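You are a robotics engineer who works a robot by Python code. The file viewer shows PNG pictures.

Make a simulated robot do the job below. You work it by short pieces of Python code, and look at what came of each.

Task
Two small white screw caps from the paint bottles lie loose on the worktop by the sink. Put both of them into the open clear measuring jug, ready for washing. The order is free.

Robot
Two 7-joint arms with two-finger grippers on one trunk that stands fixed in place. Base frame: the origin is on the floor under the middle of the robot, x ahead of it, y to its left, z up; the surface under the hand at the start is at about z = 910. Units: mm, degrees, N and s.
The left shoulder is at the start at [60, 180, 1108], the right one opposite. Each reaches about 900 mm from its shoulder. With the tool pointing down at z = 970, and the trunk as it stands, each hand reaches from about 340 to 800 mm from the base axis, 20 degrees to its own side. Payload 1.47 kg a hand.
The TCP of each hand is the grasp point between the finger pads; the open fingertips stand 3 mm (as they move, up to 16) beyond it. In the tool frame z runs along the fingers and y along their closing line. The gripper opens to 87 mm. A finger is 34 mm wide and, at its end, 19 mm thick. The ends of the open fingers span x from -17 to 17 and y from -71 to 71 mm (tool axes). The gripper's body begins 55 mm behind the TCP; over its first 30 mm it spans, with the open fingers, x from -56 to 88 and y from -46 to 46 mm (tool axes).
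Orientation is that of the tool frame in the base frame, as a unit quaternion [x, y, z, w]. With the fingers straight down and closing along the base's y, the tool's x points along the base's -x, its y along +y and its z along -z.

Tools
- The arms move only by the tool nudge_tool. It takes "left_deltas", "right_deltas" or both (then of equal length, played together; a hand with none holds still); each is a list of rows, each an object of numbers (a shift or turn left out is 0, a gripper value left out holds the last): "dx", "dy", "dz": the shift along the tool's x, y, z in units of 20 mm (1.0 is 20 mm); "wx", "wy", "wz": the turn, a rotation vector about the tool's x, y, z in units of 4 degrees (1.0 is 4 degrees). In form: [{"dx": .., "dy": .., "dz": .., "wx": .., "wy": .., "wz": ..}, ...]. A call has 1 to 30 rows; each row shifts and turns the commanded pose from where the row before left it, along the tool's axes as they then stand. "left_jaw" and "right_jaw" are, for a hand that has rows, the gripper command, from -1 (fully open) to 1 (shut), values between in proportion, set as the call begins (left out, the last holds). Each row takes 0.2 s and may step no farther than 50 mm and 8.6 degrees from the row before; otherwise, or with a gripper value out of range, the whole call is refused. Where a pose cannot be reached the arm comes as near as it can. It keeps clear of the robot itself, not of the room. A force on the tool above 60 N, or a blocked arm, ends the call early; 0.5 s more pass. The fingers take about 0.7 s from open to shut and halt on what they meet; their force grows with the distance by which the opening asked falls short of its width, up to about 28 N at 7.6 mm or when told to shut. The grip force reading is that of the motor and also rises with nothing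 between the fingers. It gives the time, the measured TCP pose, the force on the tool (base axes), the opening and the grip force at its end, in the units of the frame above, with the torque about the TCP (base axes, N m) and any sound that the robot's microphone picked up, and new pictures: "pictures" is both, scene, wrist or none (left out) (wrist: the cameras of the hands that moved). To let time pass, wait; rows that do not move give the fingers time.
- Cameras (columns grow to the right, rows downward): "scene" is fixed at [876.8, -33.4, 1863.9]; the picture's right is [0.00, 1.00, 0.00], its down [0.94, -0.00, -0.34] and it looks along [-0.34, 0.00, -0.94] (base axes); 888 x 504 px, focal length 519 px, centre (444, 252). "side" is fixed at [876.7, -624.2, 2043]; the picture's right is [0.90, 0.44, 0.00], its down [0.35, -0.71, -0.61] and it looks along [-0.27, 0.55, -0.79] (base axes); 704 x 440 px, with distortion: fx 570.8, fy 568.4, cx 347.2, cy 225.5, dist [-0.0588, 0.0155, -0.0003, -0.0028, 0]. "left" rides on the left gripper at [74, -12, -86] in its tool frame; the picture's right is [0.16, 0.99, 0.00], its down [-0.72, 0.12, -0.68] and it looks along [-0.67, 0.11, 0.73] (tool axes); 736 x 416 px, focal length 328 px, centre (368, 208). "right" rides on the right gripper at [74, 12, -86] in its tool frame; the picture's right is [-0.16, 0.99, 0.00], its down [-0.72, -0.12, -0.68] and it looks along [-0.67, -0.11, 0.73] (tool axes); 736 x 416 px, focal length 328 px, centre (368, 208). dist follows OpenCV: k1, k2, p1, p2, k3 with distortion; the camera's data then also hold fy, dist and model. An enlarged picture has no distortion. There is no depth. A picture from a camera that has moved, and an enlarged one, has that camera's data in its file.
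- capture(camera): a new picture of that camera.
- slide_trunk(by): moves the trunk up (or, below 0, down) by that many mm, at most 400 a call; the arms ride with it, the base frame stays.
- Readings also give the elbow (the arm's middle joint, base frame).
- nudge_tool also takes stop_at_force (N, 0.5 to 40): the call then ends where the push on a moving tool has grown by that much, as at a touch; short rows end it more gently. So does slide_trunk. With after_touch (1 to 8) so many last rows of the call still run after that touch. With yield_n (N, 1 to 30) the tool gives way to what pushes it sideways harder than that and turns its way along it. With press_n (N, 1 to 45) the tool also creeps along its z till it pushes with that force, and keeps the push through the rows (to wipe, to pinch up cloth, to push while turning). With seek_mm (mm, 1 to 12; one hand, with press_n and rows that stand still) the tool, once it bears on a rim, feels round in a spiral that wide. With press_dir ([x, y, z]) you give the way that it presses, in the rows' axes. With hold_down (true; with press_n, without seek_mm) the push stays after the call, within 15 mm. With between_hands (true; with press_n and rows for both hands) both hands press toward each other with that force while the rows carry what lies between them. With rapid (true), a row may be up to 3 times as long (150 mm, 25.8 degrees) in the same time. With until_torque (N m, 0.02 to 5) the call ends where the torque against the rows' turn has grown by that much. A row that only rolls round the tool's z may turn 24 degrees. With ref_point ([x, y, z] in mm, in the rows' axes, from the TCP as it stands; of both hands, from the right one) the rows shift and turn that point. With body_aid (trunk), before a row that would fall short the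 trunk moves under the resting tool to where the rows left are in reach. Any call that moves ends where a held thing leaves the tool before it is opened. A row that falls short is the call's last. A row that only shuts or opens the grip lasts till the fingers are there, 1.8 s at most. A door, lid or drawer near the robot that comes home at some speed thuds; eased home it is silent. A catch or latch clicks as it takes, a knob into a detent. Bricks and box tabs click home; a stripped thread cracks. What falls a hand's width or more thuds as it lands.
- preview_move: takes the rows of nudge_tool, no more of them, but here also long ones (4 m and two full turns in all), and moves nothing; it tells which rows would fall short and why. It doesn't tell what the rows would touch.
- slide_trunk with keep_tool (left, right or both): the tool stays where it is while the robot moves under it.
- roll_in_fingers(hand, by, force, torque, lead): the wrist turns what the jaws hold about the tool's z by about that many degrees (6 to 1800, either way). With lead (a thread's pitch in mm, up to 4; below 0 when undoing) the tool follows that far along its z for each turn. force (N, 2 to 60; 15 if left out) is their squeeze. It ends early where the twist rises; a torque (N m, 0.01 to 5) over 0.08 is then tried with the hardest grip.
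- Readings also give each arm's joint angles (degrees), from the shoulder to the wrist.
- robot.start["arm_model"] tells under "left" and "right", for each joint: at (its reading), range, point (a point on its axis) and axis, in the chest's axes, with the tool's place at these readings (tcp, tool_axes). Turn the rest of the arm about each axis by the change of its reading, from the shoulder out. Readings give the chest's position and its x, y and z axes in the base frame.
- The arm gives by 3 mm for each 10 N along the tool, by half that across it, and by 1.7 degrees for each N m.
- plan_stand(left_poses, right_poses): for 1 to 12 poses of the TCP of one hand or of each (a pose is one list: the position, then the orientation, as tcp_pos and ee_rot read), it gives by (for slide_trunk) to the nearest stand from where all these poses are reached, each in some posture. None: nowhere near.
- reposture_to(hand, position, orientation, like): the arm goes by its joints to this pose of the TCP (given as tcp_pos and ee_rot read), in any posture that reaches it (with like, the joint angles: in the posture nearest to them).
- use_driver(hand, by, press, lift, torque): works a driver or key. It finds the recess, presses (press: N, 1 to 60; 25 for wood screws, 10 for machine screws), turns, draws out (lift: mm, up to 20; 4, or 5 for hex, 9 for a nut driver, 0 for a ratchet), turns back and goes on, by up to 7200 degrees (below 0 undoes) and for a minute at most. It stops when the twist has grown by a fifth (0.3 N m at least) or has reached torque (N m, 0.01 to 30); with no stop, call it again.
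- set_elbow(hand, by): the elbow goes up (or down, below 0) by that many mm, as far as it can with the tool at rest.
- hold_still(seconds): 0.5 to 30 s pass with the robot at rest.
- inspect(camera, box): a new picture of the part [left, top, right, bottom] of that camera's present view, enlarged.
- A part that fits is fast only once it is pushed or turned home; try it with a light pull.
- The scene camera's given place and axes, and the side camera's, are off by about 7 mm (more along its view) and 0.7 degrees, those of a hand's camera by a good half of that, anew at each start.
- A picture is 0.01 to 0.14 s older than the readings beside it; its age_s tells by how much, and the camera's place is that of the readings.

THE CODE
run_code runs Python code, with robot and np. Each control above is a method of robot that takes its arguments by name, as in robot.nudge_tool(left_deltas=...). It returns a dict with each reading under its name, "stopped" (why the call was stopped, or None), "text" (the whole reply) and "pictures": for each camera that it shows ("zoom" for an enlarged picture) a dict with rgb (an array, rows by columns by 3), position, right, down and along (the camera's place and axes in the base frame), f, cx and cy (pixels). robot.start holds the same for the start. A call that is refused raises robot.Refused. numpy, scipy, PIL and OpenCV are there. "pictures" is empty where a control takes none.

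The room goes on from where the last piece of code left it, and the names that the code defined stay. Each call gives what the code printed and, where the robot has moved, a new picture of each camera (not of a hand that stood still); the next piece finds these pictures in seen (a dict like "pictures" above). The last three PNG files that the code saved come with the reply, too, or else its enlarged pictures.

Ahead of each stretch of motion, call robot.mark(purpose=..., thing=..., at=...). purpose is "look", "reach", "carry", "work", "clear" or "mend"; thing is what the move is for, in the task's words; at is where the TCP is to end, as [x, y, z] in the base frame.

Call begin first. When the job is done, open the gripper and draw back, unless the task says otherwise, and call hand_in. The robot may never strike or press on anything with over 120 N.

Request:
begin()

```text
The code runs in /workdir/runs/start0.
time: 0.0
left_tcp_pos: [445.4, 135.3, 1350.5]
left_ee_rot: [0.0, 1.0, 0.0, 0.0]
left_ft_force: [0.7, 0.0, 0.5]
left_wrist_torque: [0.0, 0.05, -0.02]
left_width: 86.7
left_finger_force: 0.0
left_joint angles: [-24.1, 8.9, 2.6, 80.9, -18.5, 99.1, 25.2]
left_elbow: [145.6, 263.4, 1453.3]
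right_tcp_pos: [433.0, -168.0, 1355.6]
right_ee_rot: [0.0, 1.0, 0.0, 0.001]
right_ft_force: [-0.2, -0.7, 0.3]
right_wrist_torque: [0.0, 0.0, -0.03]
right_width: 86.9
right_finger_force: 0.1
right_joint angles: [-19.6, 5.5, 4.2, 82.1, -19.0, 100.2, 21.7]
right_elbow: [126.1, -279.3, 1456.4]
trunk travel left (down, up): [-108.0, 122.0]
chest position: [30.6, 0.3, 1108.2]
chest axes: [[1.0, -0.0002, 0.0], [0.0002, 1.0, 0.0], [0.0, 0.0, 1.0]]
at 0 s; pictures: scene, right, left, side
```

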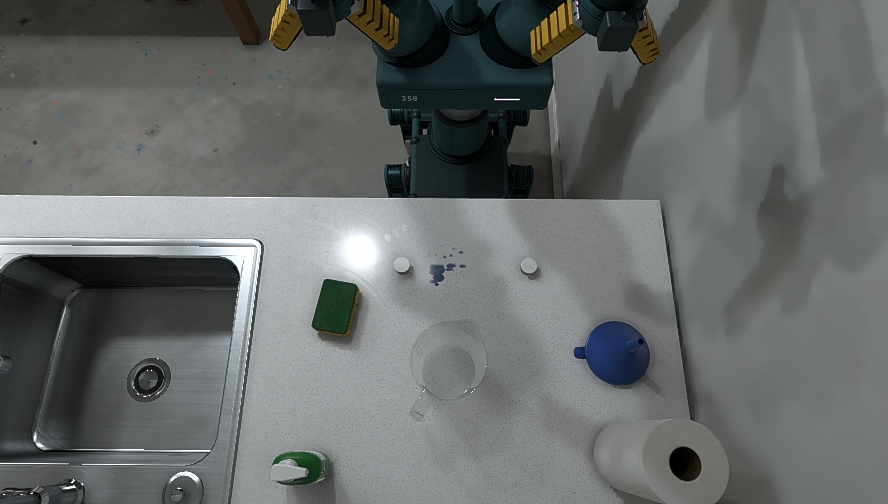

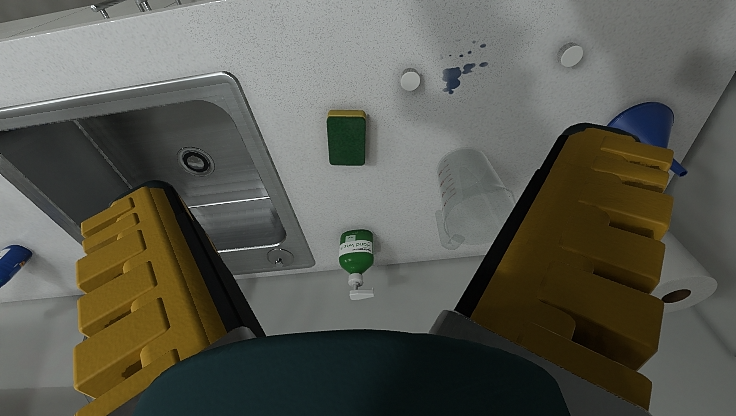

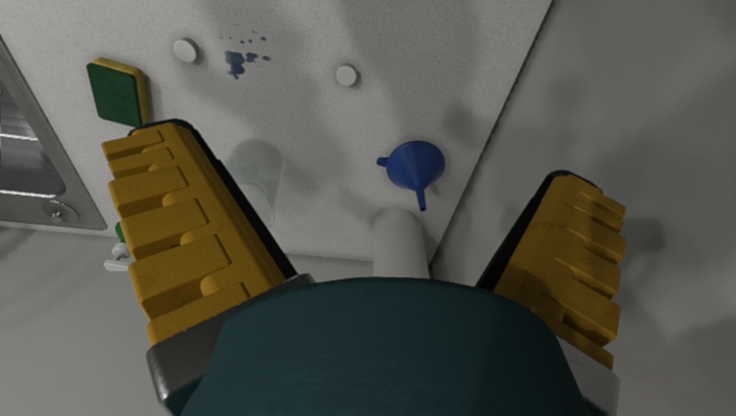

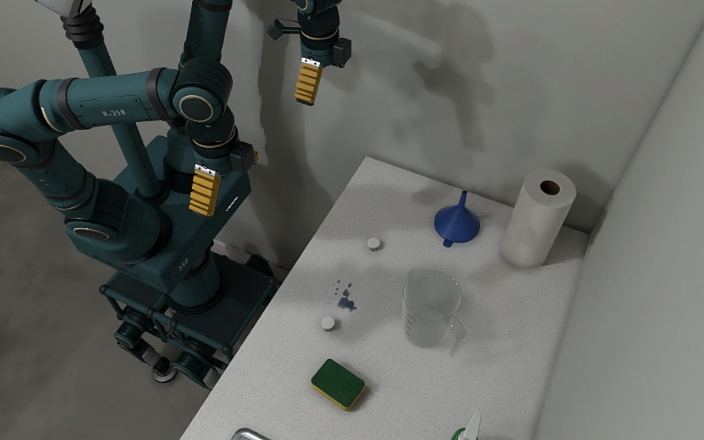

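```python
from PIL import Image
print(robot.start.keys())
for k,p in robot.start['pictures'].items():
    print(k,{a:b for a,b in p.items() if a!='rgb'})
Z={}
Z['s1']=robot.inspect(camera='scene',box=[380,235,560,295])['pictures']['zoom']
Z['s2']=robot.inspect(camera='scene',box=[380,305,520,435])['pictures']['zoom']
Z['d1']=robot.inspect(camera='side',box=[305,220,485,370])['pictures']['zoom']
for k,p in Z.items():
    print(k,p['rgb'].shape,{a:b for a,b in p.items() if a!='rgb'})
    Image.fromarray(p['rgb']).save(k+'.png')
```

```text
dict_keys(['stopped', 'text', 'time', 'left_tcp_pos', 'left_ee_rot', 'left_ft_force', 'left_wrist_torque', 'left_width', 'left_finger_force', 'left_joint angles', 'left_elbow', 'right_tcp_pos', 'right_ee_rot', 'right_ft_force', 'right_wrist_torque', 'right_width', 'right_finger_force', 'right_joint angles', 'right_elbow', 'trunk travel left (down, up)', 'chest position', 'chest axes', 'pictures', 'arm_model'])
scene {'position': array([ 876.8,  -33.4, 1863.9]), 'right': array([0.0039, 1.    , 0.    ]), 'down': array([ 0.9415, -0.0037, -0.3369]), 'along': array([-0.3369,  0.0013, -0.9415]), 'f': 519.3, 'cx': 444.0, 'cy': 252.0, 'age_s': 0.119}
right {'position': array([ 359.3, -157.1, 1444. ]), 'right': array([ 1.577e-01,  9.875e-01, -2.000e-04]), 'down': array([ 0.7251, -0.1158,  0.6788]), 'along': array([ 0.6703, -0.1072, -0.7343]), 'f': 328.2, 'cx': 368.0, 'cy': 208.0, 'age_s': 0.104}
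left {'position': array([ 370.4,  125.1, 1436.1]), 'right': array([-1.574e-01,  9.875e-01, -5.000e-04]), 'down': array([0.7242, 0.1157, 0.6797]), 'along': array([ 0.6713,  0.1066, -0.7334]), 'f': 328.2, 'cx': 368.0, 'cy': 208.0, 'age_s': 0.093}
side {'position': array([ 876.7, -624.2, 2043. ]), 'right': array([0.8971, 0.4417, 0.    ]), 'down': array([ 0.3498, -0.7105, -0.6106]), 'along': array([-0.2697,  0.5478, -0.7919]), 'f': 570.8, 'cx': 347.2, 'cy': 225.5, 'fy': 568.4, 'dist': array([-0.0588,  0.0155, -0.0003, -0.0028,  0.    ]), 'model': 'radial', 'age_s': 0.123}
s1 (504, 888, 3) {'position': array([ 876.8,  -33.4, 1863.9]), 'right': array([0.0039, 1.    , 0.    ]), 'down': array([ 0.9415, -0.0037, -0.3369]), 'along': array([-0.3369,  0.0013, -0.9415]), 'f': 2561.8, 'cx': 315.7, 'cy': 187.9, 'age_s': 0.119}
s2 (504, 888, 3) {'position': array([ 876.8,  -33.4, 1863.9]), 'right': array([0.0039, 1.    , 0.    ]), 'down': array([ 0.9415, -0.0037, -0.3369]), 'along': array([-0.3369,  0.0013, -0.9415]), 'f': 2013.2, 'cx': 420.7, 'cy': -205.5, 'age_s': 0.119}
d1 (442, 704, 3) {'position': array([ 876.7, -624.2, 2043. ]), 'right': array([0.8971, 0.4417, 0.    ]), 'down': array([ 0.3498, -0.7105, -0.6106]), 'along': array([-0.2697,  0.5478, -0.7919]), 'f': 1659.3, 'cx': 210.9, 'cy': 16.0, 'age_s': 0.123}
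at 0 s; pictures: s1.png, s2.png, d1.png
```

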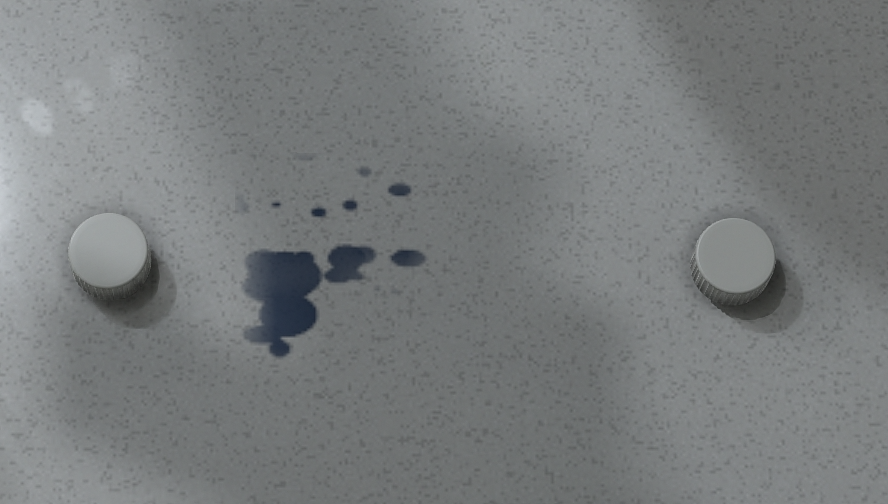

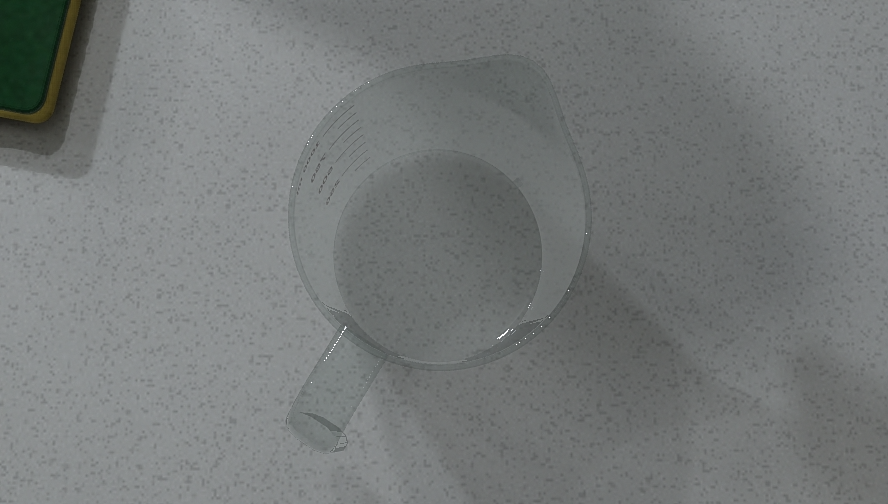

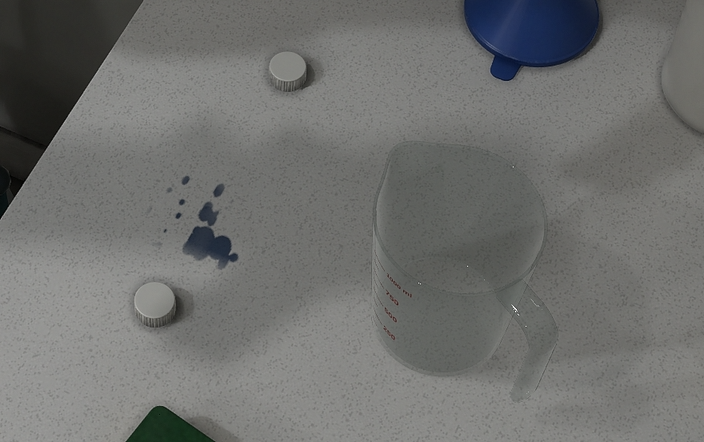

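```python
import cv2
def ray(p,u,v):
    if 'dist' in p:
        K=np.array([[p['f'],0,p['cx']],[0,p['fy'],p['cy']],[0,0,1]])
        x,y=cv2.undistortPoints(np.array([[[u,v]]],float),K,np.array(p['dist']))[0,0]
    else:
        x=(u-p['cx'])/p['f']; y=(v-p['cy'])/p['f']
    d=np.array(p['along'])+x*np.array(p['right'])+y*np.array(p['down'])
    return np.array(p['position'],float), d/np.linalg.norm(d)
def onz(p,u,v,z):
    o,d=ray(p,u,v); return o+d*(z-o[2])/d[2]
def tri(*rs):
    A=np.zeros((3,3));b=np.zeros(3)
    for o,d in rs:
        M=np.eye(3)-np.outer(d,d);A+=M;b+=M@o
    x=np.linalg.solve(A,b)
    return x.round(1),[round(float(np.linalg.norm(np.cross(x-o,d))),1) for o,d in rs]
def proj(p,X):
    d=np.array(X,float)-p['position']; z=d@p['along']
    return np.stack([p['cx']+p['f']*(d@p['right'])/z,p['cy']+p['f']*(d@p['down'])/z],-1)
P=robot.start['pictures']
print('capR',tri(ray(Z['s1'],108,250),ray(Z['d1'],155,299)))
print('capL',tri(ray(Z['s1'],735,255),ray(Z['d1'],287.5,67)))
print('capR',tri(ray(Z['s1'],108,250),ray(Z['d1'],155,299),ray(P['right'],410,81),ray(P['left'],184,50)))
print('capL',tri(ray(Z['s1'],735,255),ray(Z['d1'],287.5,67),ray(P['right'],572,56),ray(P['left'],346,76)))
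for z in (920,925,930):
  print(z)
  for a,b in (((108,250),(735,255)),): print(onz(Z['s1'],*a,z).round(1),onz(Z['s1'],*b,z).round(1))
  print(onz(Z['d1'],155,299,z).round(1),onz(Z['d1'],287.5,67,z).round(1))
  print(onz(P['right'],410,81,z).round(1),onz(P['right'],572,56,z).round(1))
  print(onz(P['left'],184,50,z).round(1),onz(P['left'],346,76,z).round(1))
print('dia',np.linalg.norm(onz(Z['s1'],69,250,925)-onz(Z['s1'],148,250,925)))
print('stain',tri(ray(Z['s1'],408,258),ray(Z['d1'],219,190)),tri(ray(Z['s1'],399,189),ray(Z['d1'],185.5,180)))
print('jug bottom',onz(Z['s2'],438,254,913),np.linalg.norm(onz(Z['s2'],334,254,913)-onz(Z['s2'],542,254,913)))
print('jug rim',tri(ray(Z['s2'],440,217),ray(Z['d1'],459,219)))
print('spout',tri(ray(Z['s2'],522,57),ray(Z['d1'],397,145)))
Z['r1']=robot.inspect(camera='right',box=[380,20,610,120])['pictures']['zoom']
Z['l1']=robot.inspect(camera='left',box=[150,10,380,110])['pictures']['zoom']
Z['r2']=robot.inspect(camera='right',box=[400,130,560,260])['pictures']['zoom']
for k in ('r1','l1','r2'): Image.fromarray(Z[k]['rgb']).save(k+'.png')
```

```text
capR (array([ 573.5, -112.2,  931.6]), [5.1, 5.1])
capL (array([573.8, 128.3, 928.2]), [3.6, 3.6])
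capR (array([ 571.1, -116.1,  927.4]), [5.7, 7.9, 7.9, 3.4])
capL (array([572.4, 125.2, 924.8]), [5.3, 5.8, 4.7, 4.7])
920
[ 564.3 -112.8  920. ] [567.3 130.4 920. ]
[ 575.6 -108.2  920. ] [575.4 132.7 920. ]
[ 574.7 -123.5  920. ] [575.4 122.8 920. ]
[ 570.4 -119.6  920. ] [570.6 122.  920. ]
925
[ 566.  -112.4  925. ] [568.9 129.5 925. ]
[ 576.9 -110.5  925. ] [576.7 129.3 925. ]
[ 572.7 -123.8  925. ] [573.3 120.1 925. ]
[ 568.5 -117.2  925. ] [568.7 122.  925. ]
930
[ 567.6 -111.9  930. ] [570.6 128.6 930. ]
[ 578.3 -112.8  930. ] [578.  125.9 930. ]
[ 570.6 -124.1  930. ] [571.3 117.5 930. ]
[ 566.5 -114.9  930. ] [566.8 122.  930. ]
dia 30.488306045036136
stain (array([571.1,   3.2, 915.7]), [4.3, 4.3]) (array([5.428e+02, 1.000e-01, 9.155e+02]), [4.5, 4.5])
jug bottom [762.90889276 -24.95093501 913.        ] 96.47131345606903
jug rim (array([ 768.7,  -25.5, 1058.9]), [2.6, 2.6])
spout (array([ 707.6,    7.7, 1066. ]), [3.9, 3.9])
at 0 s; pictures: r1.png, l1.png, r2.png
```

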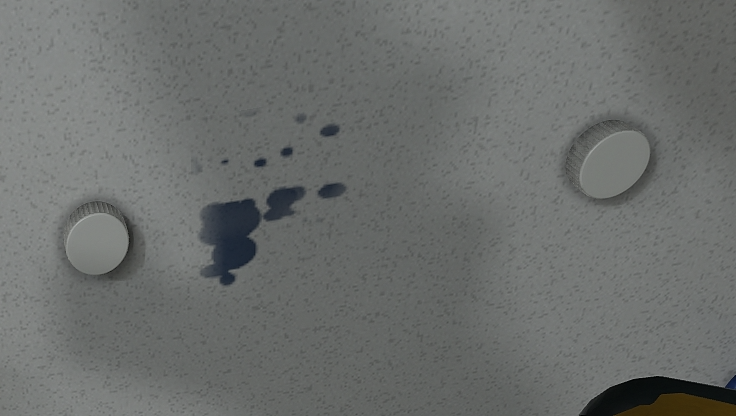

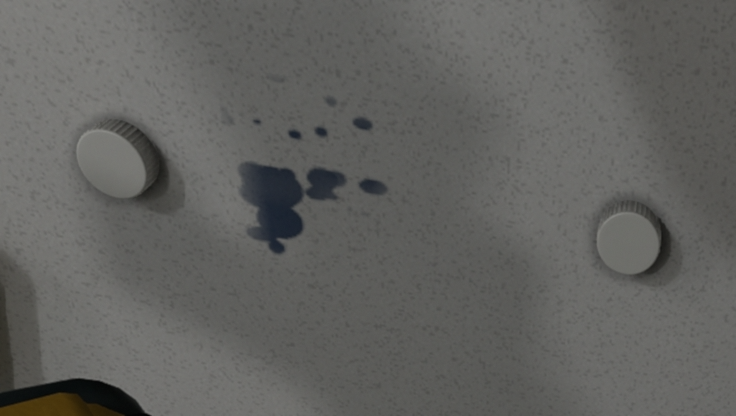

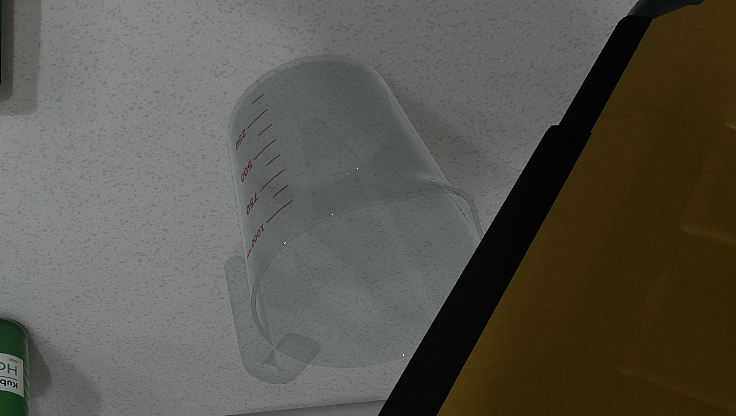

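```python
from scipy.spatial.transform import Rotation as Rot
R0=Rot.from_quat([0,1,0,0])
def ori(yaw=0,lean=0,roll=0):
    # lean: fingers point forward along yaw direction
    return Rot.from_euler('z',yaw,degrees=True)*Rot.from_euler('y',-lean,degrees=True)*R0*Rot.from_euler('z',roll,degrees=True)
print(ori(0,10).apply([0,0,1]))
print(robot.start['arm_model'])
for hand,yaw in (('right',12),('left',-16)):
  for lean in (0,5,10,15,20):
    pose=[765,-28,1025]+list(ori(yaw,lean).as_quat())
    r=robot.plan_stand(**{hand+'_poses':[pose]})
    print(hand,lean,r['text'])
Z['g1']=robot.inspect(camera='side',box=[160,100,290,225])['pictures']['zoom']
Z['g2']=robot.inspect(camera='side',box=[250,0,380,115])['pictures']['zoom']
Z['g3']=robot.inspect(camera='scene',box=[510,0,680,80])['pictures']['zoom']
for k in ('g1','g2','g3'): Image.fromarray(Z[k]['rgb']).save(k+'.png')
```

```text
[ 0.17364818  0.         -0.98480775]
{'left': {'at': [-24.11, 8.9, 2.62, 80.88, -18.48, 99.07, 25.2], 'range': [[-129.0, 129.0], [-84.0, 118.0], [-147.0, 147.0], [2.0, 147.0], [-164.0, 164.0], [-115.0, 115.0], [-172.0, 172.0]], 'point': [[30.0, 122.9, -155.6], [30.0, 179.7, 0.0], [45.4, 210.2, 103.7], [114.5, 263.7, 346.0], [210.6, 231.6, 398.1], [414.7, 135.5, 434.1], [414.7, 135.5, 364.1]], 'axis': [[0.0, 0.3429, 0.9394], [0.4085, 0.8574, -0.313], [-0.1413, -0.2794, -0.9497], [0.4493, 0.8368, -0.313], [-0.8934, 0.4207, -0.1577], [0.426, 0.9047, -0.0001], [0.0, 0.0001, 1.0]], 'slides': [False, False, False, False, False, False, False], 'tcp': [414.7, 135.5, 241.7], 'tool_axes': [[-1.0, 0.0002, 0.0], [0.0002, 1.0, -0.0001], [0.0, -0.0001, -1.0]]}, 'right': {'at': [-19.57, 5.52, 4.24, 82.11, -18.99, 100.21, 21.73], 'range': [[-129.0, 129.0], [-84.0, 118.0], [-147.0, 147.0], [2.0, 147.0], [-164.0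, 164.0], [-115.0, 115.0], [-172.0, 172.0]], 'point': [[30.0, -122.9, -155.6], [30.0, -179.7, 0.0], [39.9, -213.7, 103.3], [97.2, -277.5, 346.2], [194.1, -252.0, 400.2], [403.1, -168.9, 440.7], [403.1, -168.9, 370.7]], 'axis': [[0.0, 0.3429, -0.9394], [-0.335, 0.8851, 0.3231], [0.0906, -0.3111, 0.9461], [-0.4034, 0.8571, 0.3204], [0.9144, 0.364, 0.1773], [-0.3699, 0.9291, 0.0002], [-0.0001, 0.0002, -1.0]], 'slides': [False, False, False, False, False, False, False], 'tcp': [403.0, -168.8, 248.3], 'tool_axes': [[-1.0, 0.0003, 0.0001], [0.0003, 1.0, 0.0002], [-0.0001, 0.0002, -1.0]]}}
right 0 by: None
right 5 by: None
right 10 by: None
right 15 by: None
right 20 by: 100.0
left 0 by: None
left 5 by: None
left 10 by: None
left 15 by: None
left 20 by: None
at 0 s; pictures: scene, side, g1.png, g2.png, g3.png
```

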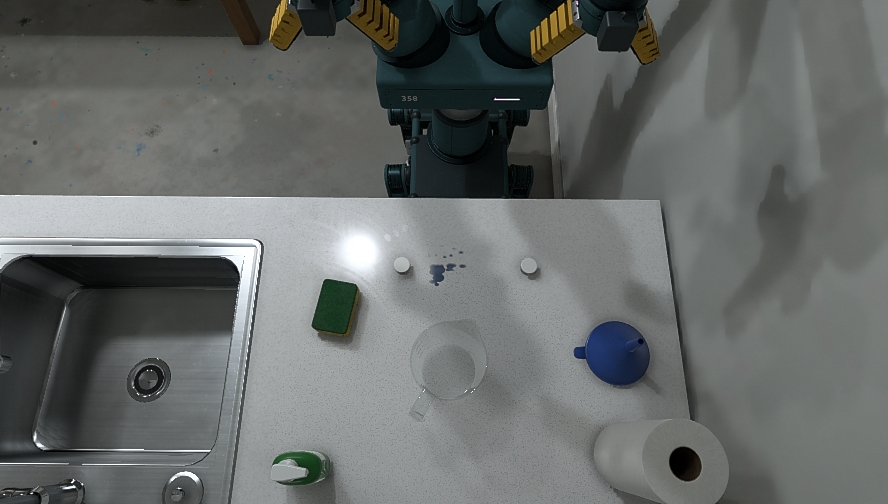

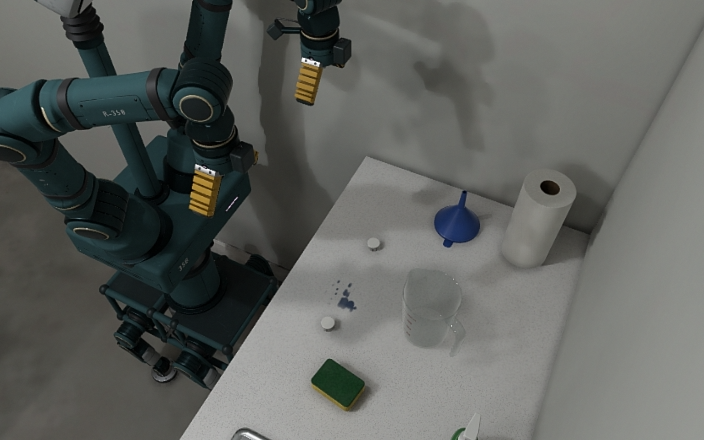

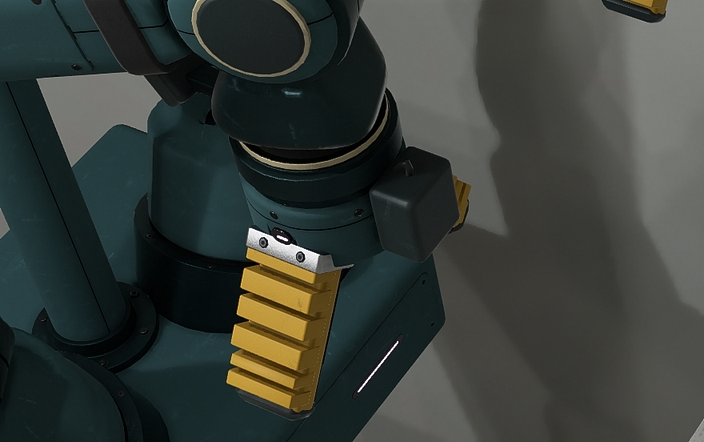

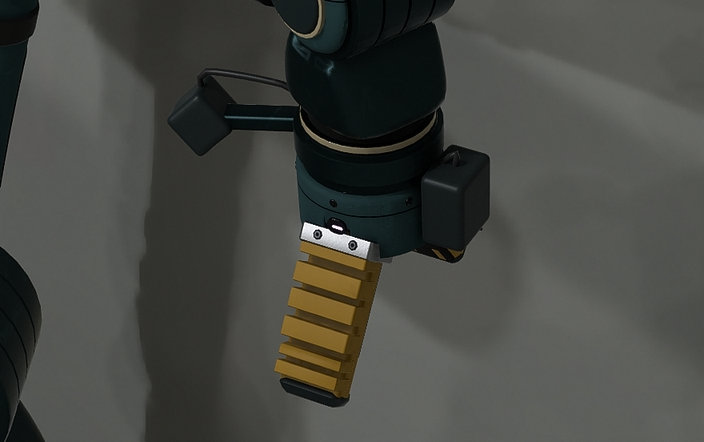

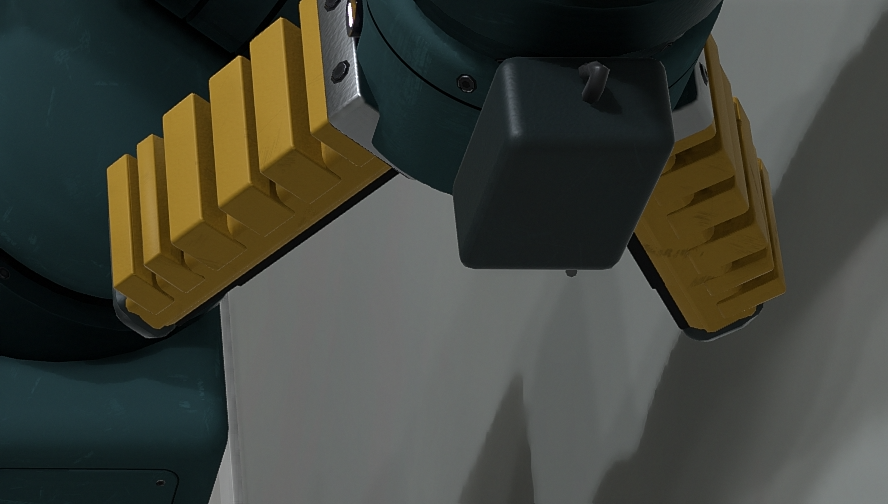

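```python
S=dict(robot.start)
def pose(h,s=None):
    s=s or S
    return np.array(s[h+'_tcp_pos'],float),Rot.from_quat(s[h+'_ee_rot'])
def row(p0,r0,p1,r1):
    d=r0.inv().apply(np.array(p1,float)-p0)/20
    w=np.degrees((r0.inv()*r1).as_rotvec())/4
    return dict(zip(('dx','dy','dz','wx','wy','wz'),[float(x) for x in list(d)+list(w)]))
def rows_of(p0,r0,pts):
    out=[]
    for p,r in pts:
        out.append(row(p0,r0,p,r)); p0=np.array(p,float); r0=r
    return out
for hand,yaw,cap in (('right',12,[571,-117]),('left',-16,[572,124])):
  for lean in (0,10,15,20,25,30):
    p0,r0=pose(hand)
    pts=[(cap+[1020],ori(yaw,0)),(cap+[928],ori(yaw,0)),(cap+[1080],ori(yaw,lean/2)),([750,-28,1100],ori(yaw,lean)),([765,-28,1030],ori(yaw,lean))]
    r=robot.preview_move(**{hand+'_deltas':rows_of(p0,r0,pts)})
    print(hand,lean,r['text'])
```

```text
right 0 right hand would fall short: row 4, 5 (row 4: the arm is stretched; short by 30.0 mm and 0.0 degrees; no clear posture reaches the last pose from here; it does with the tool turned by [6.0, -29.0, 0.0] degrees about the base axes; with body_aid the robot looks for a place from which the rows are in reach)
right 10 every row is in reach
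right 15 every row is in reach
right 20 every row is in reach
right 25 every row is in reach
right 30 every row is in reach
left 0 left hand would fall short: row 4, 5 (row 4: the arm is stretched; short by 45.0 mm and 0.0 degrees; no clear posture reaches the last pose from here; it does with the tool turned by [-8.0, -29.0, 0.0] degrees about the base axes; with body_aid the robot looks for a place from which the rows are in reach)
left 10 left hand would fall short: row 4, 5 (row 4: the arm is stretched; short by 10.0 mm and 0.0 degrees; the last pose is in reach with the trunk moved by 50.0 mm; with body_aid the robot looks for a place from which the rows are in reach)
left 15 every row is in reach
left 20 every row is in reach
left 25 every row is in reach
left 30 every row is in reach
at 0 s; pictures: scene, side
```

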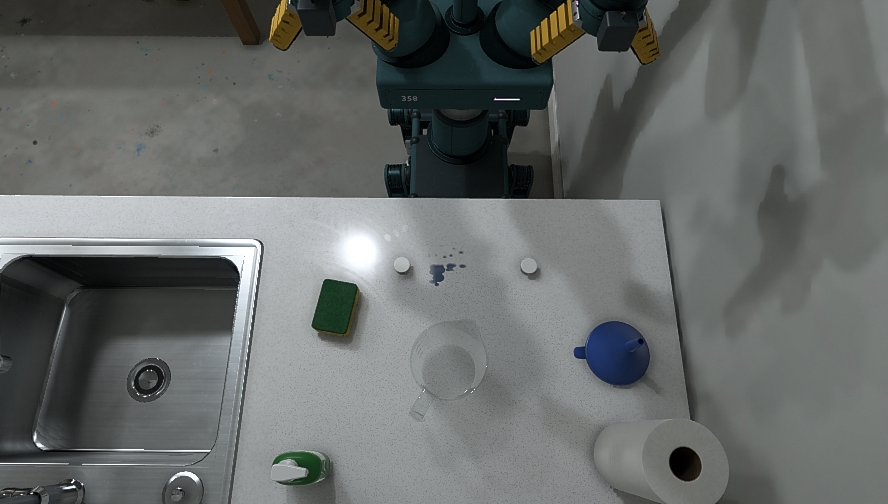

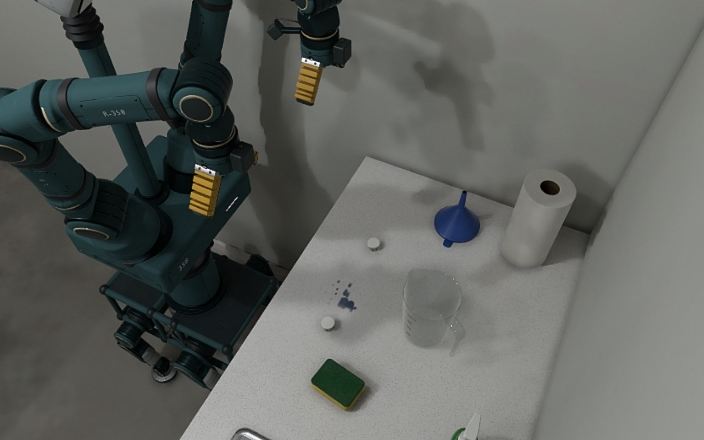

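```python
from scipy.spatial.transform import Slerp
from scipy.interpolate import PchipInterpolator
def jaw(w): return 1-2*w/87
def path(p0,r0,vias,step=42,turn=6,ramp=0.25,nmin=3):
    Ps=np.array([p0]+[v[0] for v in vias],float); Rs=Rot.concatenate([r0]+[v[1] for v in vias])
    s=np.r_[0,np.cumsum(np.linalg.norm(np.diff(Ps,axis=0),axis=1)+1e-3)]
    f=PchipInterpolator(s,Ps); sl=Slerp(s,Rs)
    ss=np.linspace(0,s[-1],600); L=np.r_[0,np.cumsum(np.linalg.norm(np.diff(f(ss),axis=0),axis=1)+1e-9)]
    for n in range(nmin,31):
        t=(np.arange(n)+.5)/n; v=np.minimum(1,np.minimum(t,1-t)/ramp); v=np.sin(v*np.pi/2)
        u=np.clip(np.interp(np.cumsum(v)/v.sum()*L[-1],L,ss),0,s[-1])
        pts=[(f(x),sl(x)) for x in u]; rr=rows_of(Ps[0],r0,pts)
        if max(np.linalg.norm([r['dx'],r['dy'],r['dz']])*20 for r in rr)<=step and max(np.linalg.norm([r['wx'],r['wy'],r['wz']])*4 for r in rr)<=turn: break
    return rr,pts
CMD=list(pose('right'))
def go(vias,step=42,**kw):
    global S,CMD
    rr,pts=path(CMD[0],CMD[1],vias,step)
    r=robot.nudge_tool(right_deltas=rr,**kw)
    S=r; CMD=[np.array(vias[-1][0],float),vias[-1][1]]
    if r['stopped']: CMD=list(pose('right'))
    print(len(rr),'rows');print(r['text']); return r
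robot.mark(purpose='reach',thing='white screw cap (right one)',at=[571,-118,985])
r=go([([571,-118,985],ori(12,0))],step=45,right_jaw=jaw(52))
```

```text
11 rows
time: 2.6
left_tcp_pos: [445.3, 135.5, 1350.5]
left_ee_rot: [0.0, 1.0, 0.0, 0.0]
left_ft_force: [-0.8, 1.1, -0.1]
left_wrist_torque: [-0.02, -0.02, 0.01]
left_width: 86.7
left_finger_force: 0.1
left_joint angles: [-24.1, 8.9, 2.6, 80.9, -18.5, 99.1, 25.2]
left_elbow: [145.6, 263.4, 1453.3]
right_tcp_pos: [569.9, -119.4, 985.8]
right_ee_rot: [-0.105, 0.994, 0.0, 0.0]
right_ft_force: [0.5, 0.5, 0.1]
right_wrist_torque: [0.03, 0.02, 0.04]
right_width: 53.3
right_finger_force: 4.4
right_joint angles: [-9.6, 38.6, -0.9, 97.5, -25.5, 50.0, 14.3]
right_elbow: [312.9, -229.7, 1368.8]
right joints allow a turn about the tool's z of: [220.0, -210.0]
trunk travel left (down, up): [-108.0, 122.0]
chest position: [30.5, 0.4, 1108.3]
chest axes: [[1.0, 0.0, 0.0001], [0.0, 1.0, -0.0001], [-0.0001, 0.0001, 1.0]]
at 3 s; pictures: scene, right, side
```

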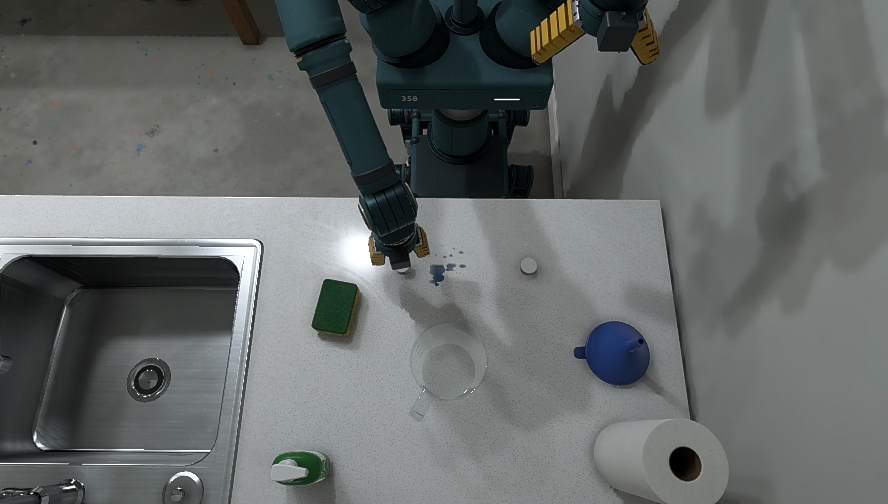

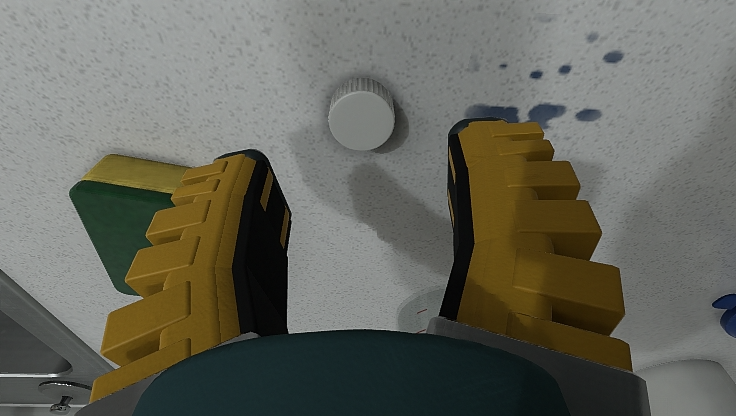

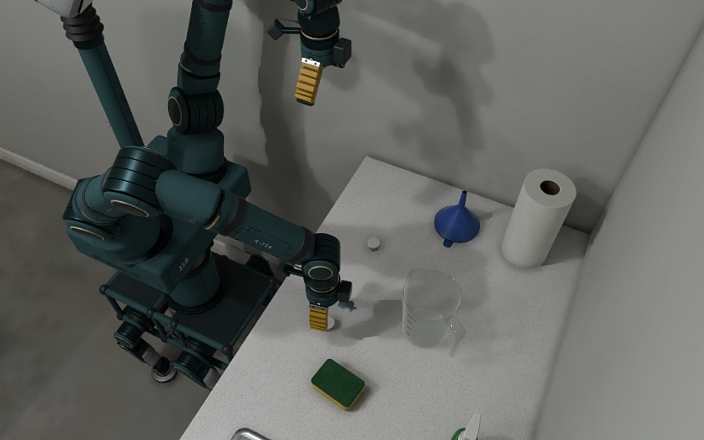

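```python
from scipy.optimize import least_squares
Z['n1']=seen['right']
obs={'A':dict(s1=(399,189),d1=(185.5,180),r1=(330,130),l1=(362,123),n1=(613,57)),
'B':dict(s1=(408,258),d1=(219,190),r1=(332,190),l1=(373,187),n1=(588,115)),
'C':dict(s1=(350,205),d1=(181.5,202),r1=(287,151.5),l1=(321,132),n1=(565,69)),
'D':dict(s1=(318.5,212),d1=(178.5,215.5),r1=(260.5,162.5),l1=(295,134),n1=(536,74.5)),
'E':dict(s1=(276,204),d1=(165,231),r1=(225,161),l1=(257,121.5),n1=(503,66)),
'cR':dict(s1=(108,250),d1=(155,299),r1=(97,243.5),l1=(112,163),n1=(361.5,121)),
'cL':dict(s1=(735,255),d1=(287.5,67),r1=(615,164),l1=(629,243))}
rim={'s2':[(289,217),(591,220),(440,370),(300,160),(340,101),(400,70),(325,313),(550,319),(500,356),(575,285)],
     'd1':[(546,222),(463,293),(373,220),(514,165),(418,283),(504,284),(388,260),(535,258),(480,149)],
     'r2':[(251,310),(262,268),(285,243),(332,214),(340,367),(290,359)]}
cam={'s':0,'d':1,'r':2,'n':2,'l':3}
def cor(k,x,p=None):
    p=dict(p or Z[k]); c=x[6*cam[k[0]]:6*cam[k[0]]+6]
    M=np.array([p['right'],p['down'],p['along']]).T
    p['position']=p['position']+M@c[:3]
    M=M@Rot.from_rotvec(np.radians(c[3:])).as_matrix()
    p['right'],p['down'],p['along']=M.T
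    return p
def solve():
    names=list(obs)
    x0=np.r_[np.zeros(24),[768,-27,1058,59],np.concatenate([tri(*[ray(Z[k],*uv) for k,uv in obs[n].items()])[0] for n in names])]
    sig=np.array([4,4,7,.4,.4,.4]*2+[2.3,2.3,3,.25,.25,.25]*2)
    def res(x):
        o=list(x[:24]/sig); C={k:cor(k,x) for k in Z if k[0] in cam}
        for i,n in enumerate(names):
            X=x[28+3*i:31+3*i]
            for k,uv in obs[n].items():
                oo,d=ray(C[k],*uv); o+=list(np.cross(X-oo,d)/0.8)
        for k,l in rim.items():
            for uv in l: o.append((np.linalg.norm(onz(C[k],*uv,x[26])[:2]-x[24:26])-x[27])/1.5)
        return np.array(o)
    s=least_squares(res,x0,loss='soft_l1'); x=s.x
    sd=np.sqrt(np.diag(np.linalg.inv(s.jac.T@s.jac)))
    print(x[:24].reshape(4,6).round(2),s.cost); print('rim',x[24:28].round(1),sd[24:28].round(1))
    for i,n in enumerate(names): print(n,x[28+3*i:31+3*i].round(1),sd[28+3*i:31+3*i].round(1))
    return x
X=solve()
Z['n2']=robot.inspect(camera='right',box=[200,50,560,250])['pictures']['zoom']
Z['d2']=robot.inspect(camera='side',box=[270,270,390,345])['pictures']['zoom']
Z['s3']=robot.inspect(camera='scene',box=[330,205,478,289])['pictures']['zoom']
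p,R=pose('right')
for k in ('n2','d2','s3'):
    im=Z[k]['rgb'].copy(); c=cor(k,X)
    for t in [(0,0,0),(0,0,14),(17,30,13),(17,-30,13),(-17,30,13),(-17,-30,13),(17,50,8),(17,-50,8),(-17,50,8),(-17,-50,8)]:
        cv2.circle(im,tuple(int(round(a)) for a in proj(c,p+R.apply(t))),2,(255,0,0),-1)
    Image.fromarray(im).save(k+'.png')
```

```text
[[-2.87 -0.37  3.68 -0.17 -0.3  -0.36]
 [-0.4   0.45 -6.6  -0.07 -0.35  0.32]
 [ 3.97 -2.05  2.59  0.02  0.04 -0.14]
 [-0.67  2.18 -2.27 -0.13 -0.26  0.02]] 8.647979041926305
rim [ 765.3  -31.5 1059.3   59.3] [2.8 3.1 3.8 0.5]
A [540.1  -7.6 914.2] [2.8 3.1 3.9]
B [568.3  -4.3 913.9] [2.8 3.1 3.9]
C [546.6 -26.9 914.1] [2.8 3.1 3.9]
D [549.8 -39.1 913.9] [2.8 3.1 3.9]
E [546.7 -55.9 914. ] [2.7 3.1 3.9]
cR [ 570.6 -119.5  928.4] [2.7 3.1 3.8]
cL [570.9 120.5 927.6] [2.9 3.1 4.4]
at 3 s; pictures: n2.png, d2.png, s3.png
```

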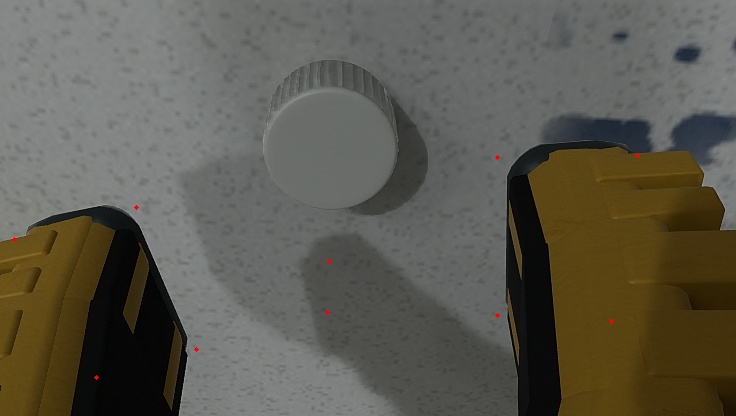

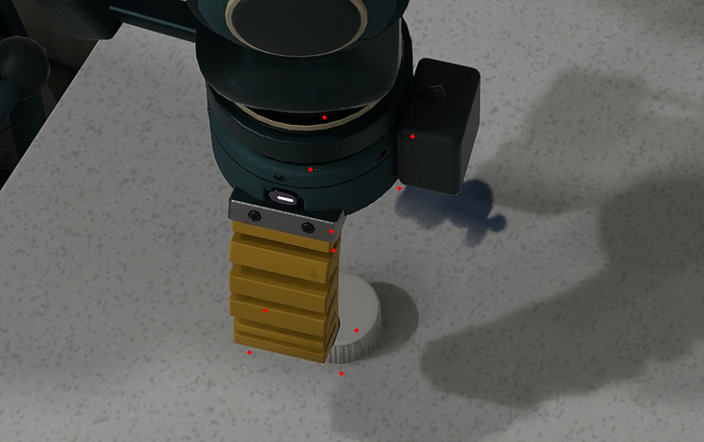

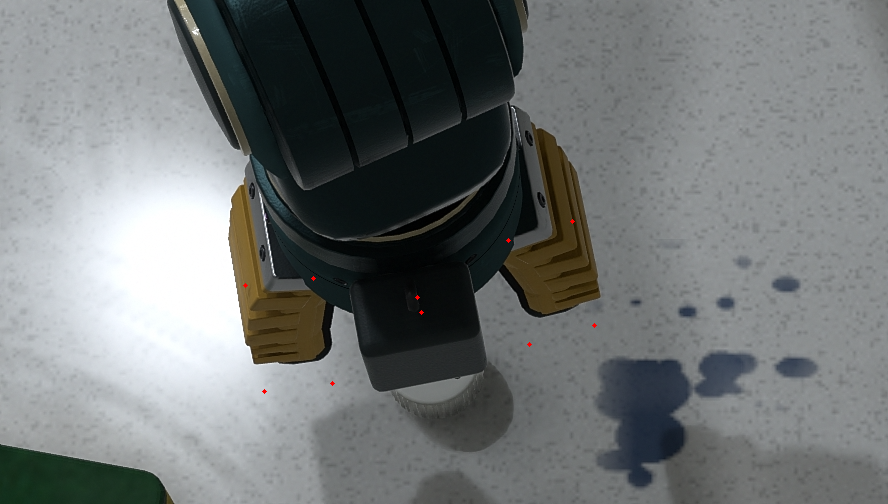

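```python
Z['n3']=robot.inspect(camera='right',box=[440,100,590,185])['pictures']['zoom']
Z['n4']=robot.inspect(camera='right',box=[150,135,300,220])['pictures']['zoom']
Image.fromarray(np.vstack([Z['n3']['rgb'],Z['n4']['rgb']])).save('n34.png')
Image.fromarray(Z['s3']['rgb'][100:400,200:640]).resize((1320,900),Image.LANCZOS).save('s3b.png')
Image.fromarray(Z['d2']['rgb'][170:390,190:410]).resize((880,880),Image.LANCZOS).save('d2b.png')
```

```text
at 3 s; pictures: n34.png, s3b.png, d2b.png
```

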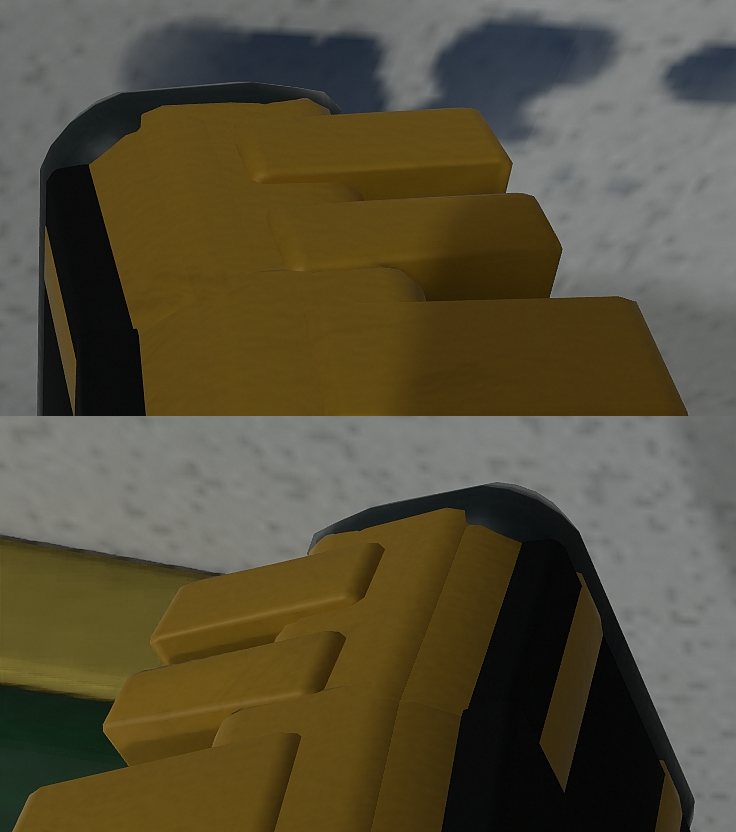

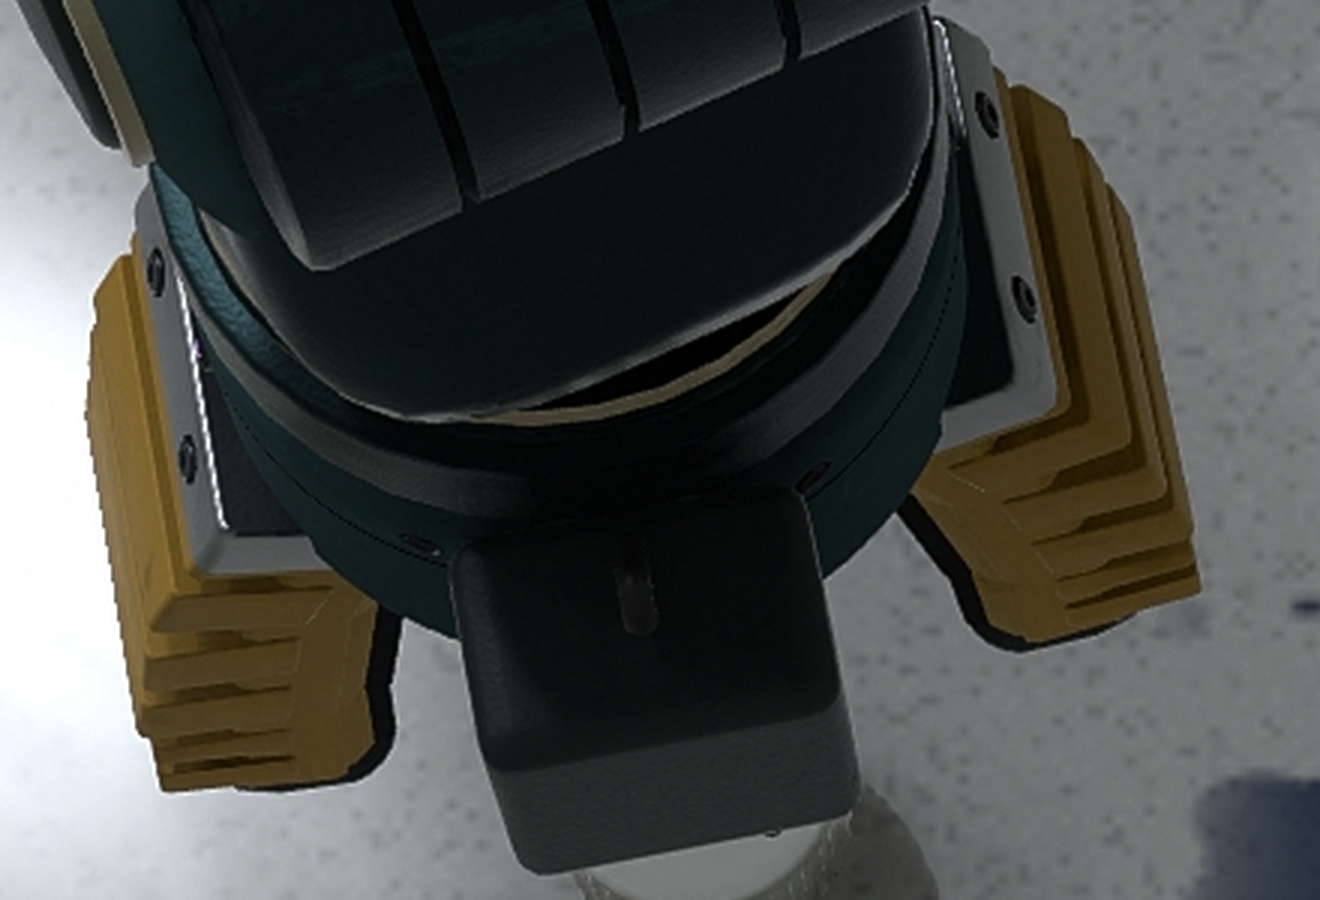

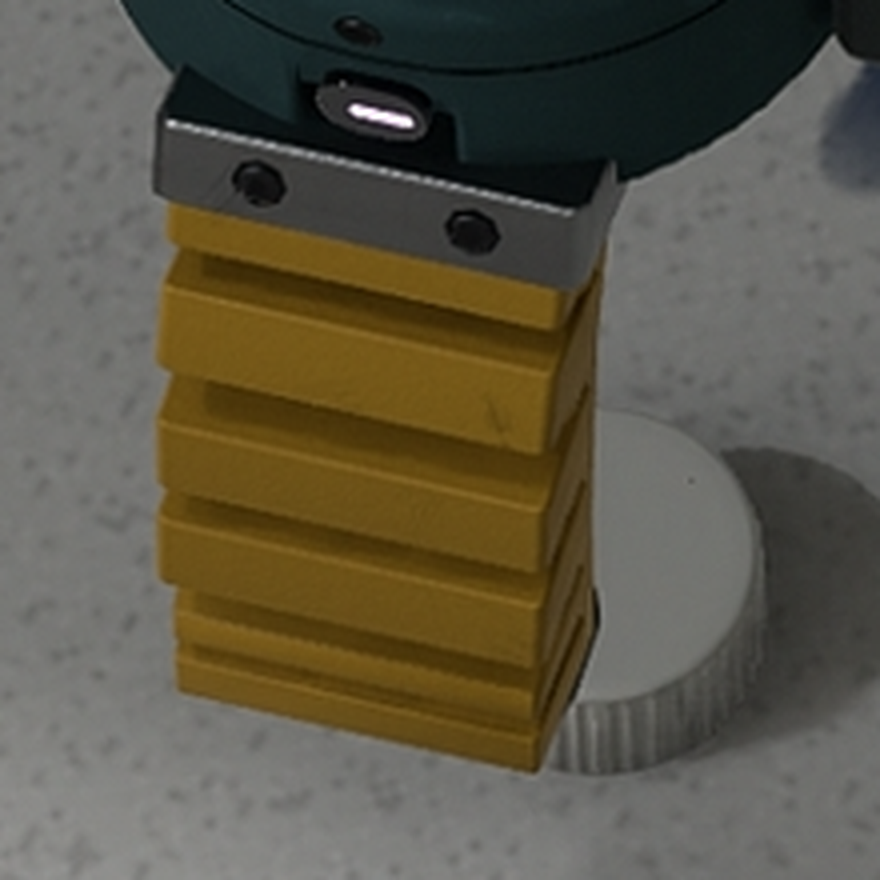

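```python
now=pose('right'); sR=pose('right',robot.start); sL=pose('left',robot.start)
tf=[('n3',now,0,1,1,(482,107)),('n4',now,0,1,-1,(183,166)),('s3',now,0,-1,-1,(254,364)),('s3',now,0,-1,1,(600.3,298)),
('d2',now,0,1,-1,(234.5,342.5)),('d2',now,0,-1,-1,(324.2,363.2)),
('s3',now,1,1,-1,(252,190.7)),('s3',now,1,-1,-1,(263,253)),('s3',now,1,1,1,(529.7,138)),('s3',now,1,-1,1,(541.7,199.7)),
('d2',now,1,1,-1,(254.7,216)),('d2',now,1,-1,-1,(308,228.2)),
('d4',sR,2,1,-1,(263.5,242.5)),('d4',sR,2,-1,-1,(300.5,257)),('d5',sL,2,1,-1,(317.5,234)),('d5',sL,2,-1,-1,(353,244.5)),('s5',sL,2,-1,-1,(341,71))]
Z['d4']=Z['g1'];Z['d5']=Z['g2'];Z['s5']=Z['g3']
def solve():
    names=list(obs)
    x0=np.r_[np.zeros(24),[768,-27,1058,59],np.concatenate([tri(*[ray(Z[k],*uv) for k,uv in obs[n].items()])[0] for n in names]),[16,52,0,9,42,-55,9,42,-60]]
    sig=np.array([5,5,9,.5,.5,.5]*2+[3,3,4,.3,.3,.3]*2)
    def res(x):
        o=list(x[:24]/sig); C={k:cor(k,x) for k in Z if k[0] in cam}
        for i,n in enumerate(names):
            X=x[28+3*i:31+3*i]
            for k,uv in obs[n].items():
                oo,d=ray(C[k],*uv); o+=list(np.cross(X-oo,d)/(1.5 if k[0] in 'rl' else .8))
        for k,l in rim.items():
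            for uv in l: o.append((np.linalg.norm(onz(C[k],*uv,x[26])[:2]-x[24:26])-x[27])/1.5)
        T=x[-9:].reshape(3,3)
        for k,(p,R),j,a,b,uv in tf:
            oo,d=ray(C[k],*uv); o+=list(np.cross(p+R.apply(T[j]*[a,b,1])-oo,d)/0.8)
        return np.array(o)
    s=least_squares(res,x0,loss='soft_l1',f_scale=2); x=s.x
    sd=np.sqrt(np.diag(np.linalg.inv(s.jac.T@s.jac)))
    print(x[:24].reshape(4,6).round(2),s.cost); print('rim',x[24:28].round(1),sd[24:28].round(1))
    for i,n in enumerate(names): print(n,x[28+3*i:31+3*i].round(1),sd[28+3*i:31+3*i].round(1))
    print(x[-9:].round(1)); print(np.linalg.norm(s.fun[-3*len(tf):].reshape(-1,3),axis=1).round(1))
    return x
X=solve()
def intool(k,uv,xx,ps):
    o,d=ray(cor(k,X),*uv); p,R=ps; o=R.inv().apply(o-p); d=R.inv().apply(d); return (o+d*(xx-o[0])/d[0]).round(1)
for k,uv in (('n3',(240,82)),('n3',(120,93)),('n3',(45,165)),('n4',(498,67)),('n4',(560,97)),('n4',(582,125))): print(k,uv,intool(k,uv,15,now),intool(k,uv,12,now))
```

```text
[[-3.48 -0.05  3.02 -0.47 -0.27 -0.55]
 [-0.01 -0.22 -5.1  -0.24 -0.19  0.12]
 [ 2.96  0.48  7.59  0.01  0.25 -0.18]
 [-1.43  3.26  0.42 -0.29 -0.15 -0.1 ]] 9.545617650865251
rim [ 769.7  -31.1 1058.2   59.3] [0.8 1.  3.4 0.4]
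A [545.2  -7.6 912.1] [0.7 0.8 3.6]
B [573.4  -4.2 911.9] [0.7 0.8 3.5]
C [551.7 -26.9 911.9] [0.7 0.8 3.6]
D [554.9 -39.2 911.9] [0.6 0.8 3.6]
E [551.8 -56.  911.9] [0.6 0.7 3.6]
cR [ 575.9 -119.6  926.8] [0.6 0.6 3.4]
cL [575.7 120.7 925.3] [0.9 1.2 3.9]
[ 16.4  52.3   1.7   9.4  39.1 -69.2   9.5  36.3 -73.9]
[0.4 0.1 0.5 0.3 0.1 0.2 0.2 0.2 0.1 0.2 0.2 0.3 0.1 0.2 0.2 0.3 0.2]
n3 (240, 82) [15.  41.8 10.9] [12.  43.4 16.2]
n3 (120, 93) [15.  34.5 11.6] [12.  35.8 16.9]
n3 (45, 165) [15.  28.6  4.3] [12.  29.5  9.2]
n4 (498, 67) [ 15.  -34.4  11.2] [ 12.  -37.1  16.5]
n4 (560, 97) [ 15.  -28.9   6.4] [ 12.  -31.2  11.4]
n4 (582, 125) [ 15.  -26.6   2.7] [ 12.  -28.8   7.5]
at 3 s; pictures: none, as the robot has not moved
```

```python
CMD=list(pose('right'))
robot.mark(purpose='reach',thing='white screw cap (right one)',at=[575.8,-119.6,928.5])
r=go([([575.3,-119.6,950],ori(12,0)),([575.8,-119.6,928.5],ori(12,0))],step=18)
Z['n5']=robot.inspect(camera='right',box=[200,90,560,290])['pictures']['zoom']
Z['d6']=robot.inspect(camera='side',box=[270,280,390,355])['pictures']['zoom']
```

```text
4 rows
time: 3.9
left_tcp_pos: [445.3, 135.3, 1350.5]
left_ee_rot: [0.0, 1.0, 0.0, 0.0]
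left_ft_force: [-0.8, -0.1, 0.3]
left_wrist_torque: [-0.04, -0.02, 0.01]
left_width: 86.7
left_finger_force: 0.2
left_joint angles: [-24.1, 8.9, 2.6, 80.9, -18.5, 99.1, 25.2]
left_elbow: [145.6, 263.4, 1453.3]
right_tcp_pos: [576.9, -118.0, 928.0]
right_ee_rot: [-0.105, 0.994, 0.0, 0.0]
right_ft_force: [-0.1, -0.4, 0.1]
right_wrist_torque: [0.02, 0.02, -0.01]
right_width: 53.3
right_finger_force: 4.1
right_joint angles: [-8.6, 44.9, -2.4, 97.1, -26.9, 43.8, 15.3]
right_elbow: [341.7, -218.3, 1337.6]
right joints allow a turn about the tool's z of: [220.0, -210.0]
trunk travel left (down, up): [-108.0, 122.0]
chest position: [30.5, 0.3, 1108.3]
chest axes: [[1.0, 0.0, 0.0001], [0.0, 1.0, 0.0], [-0.0001, 0.0, 1.0]]
at 4 s; pictures: scene, right, side, 043_zoom.png, 044_zoom.png
```

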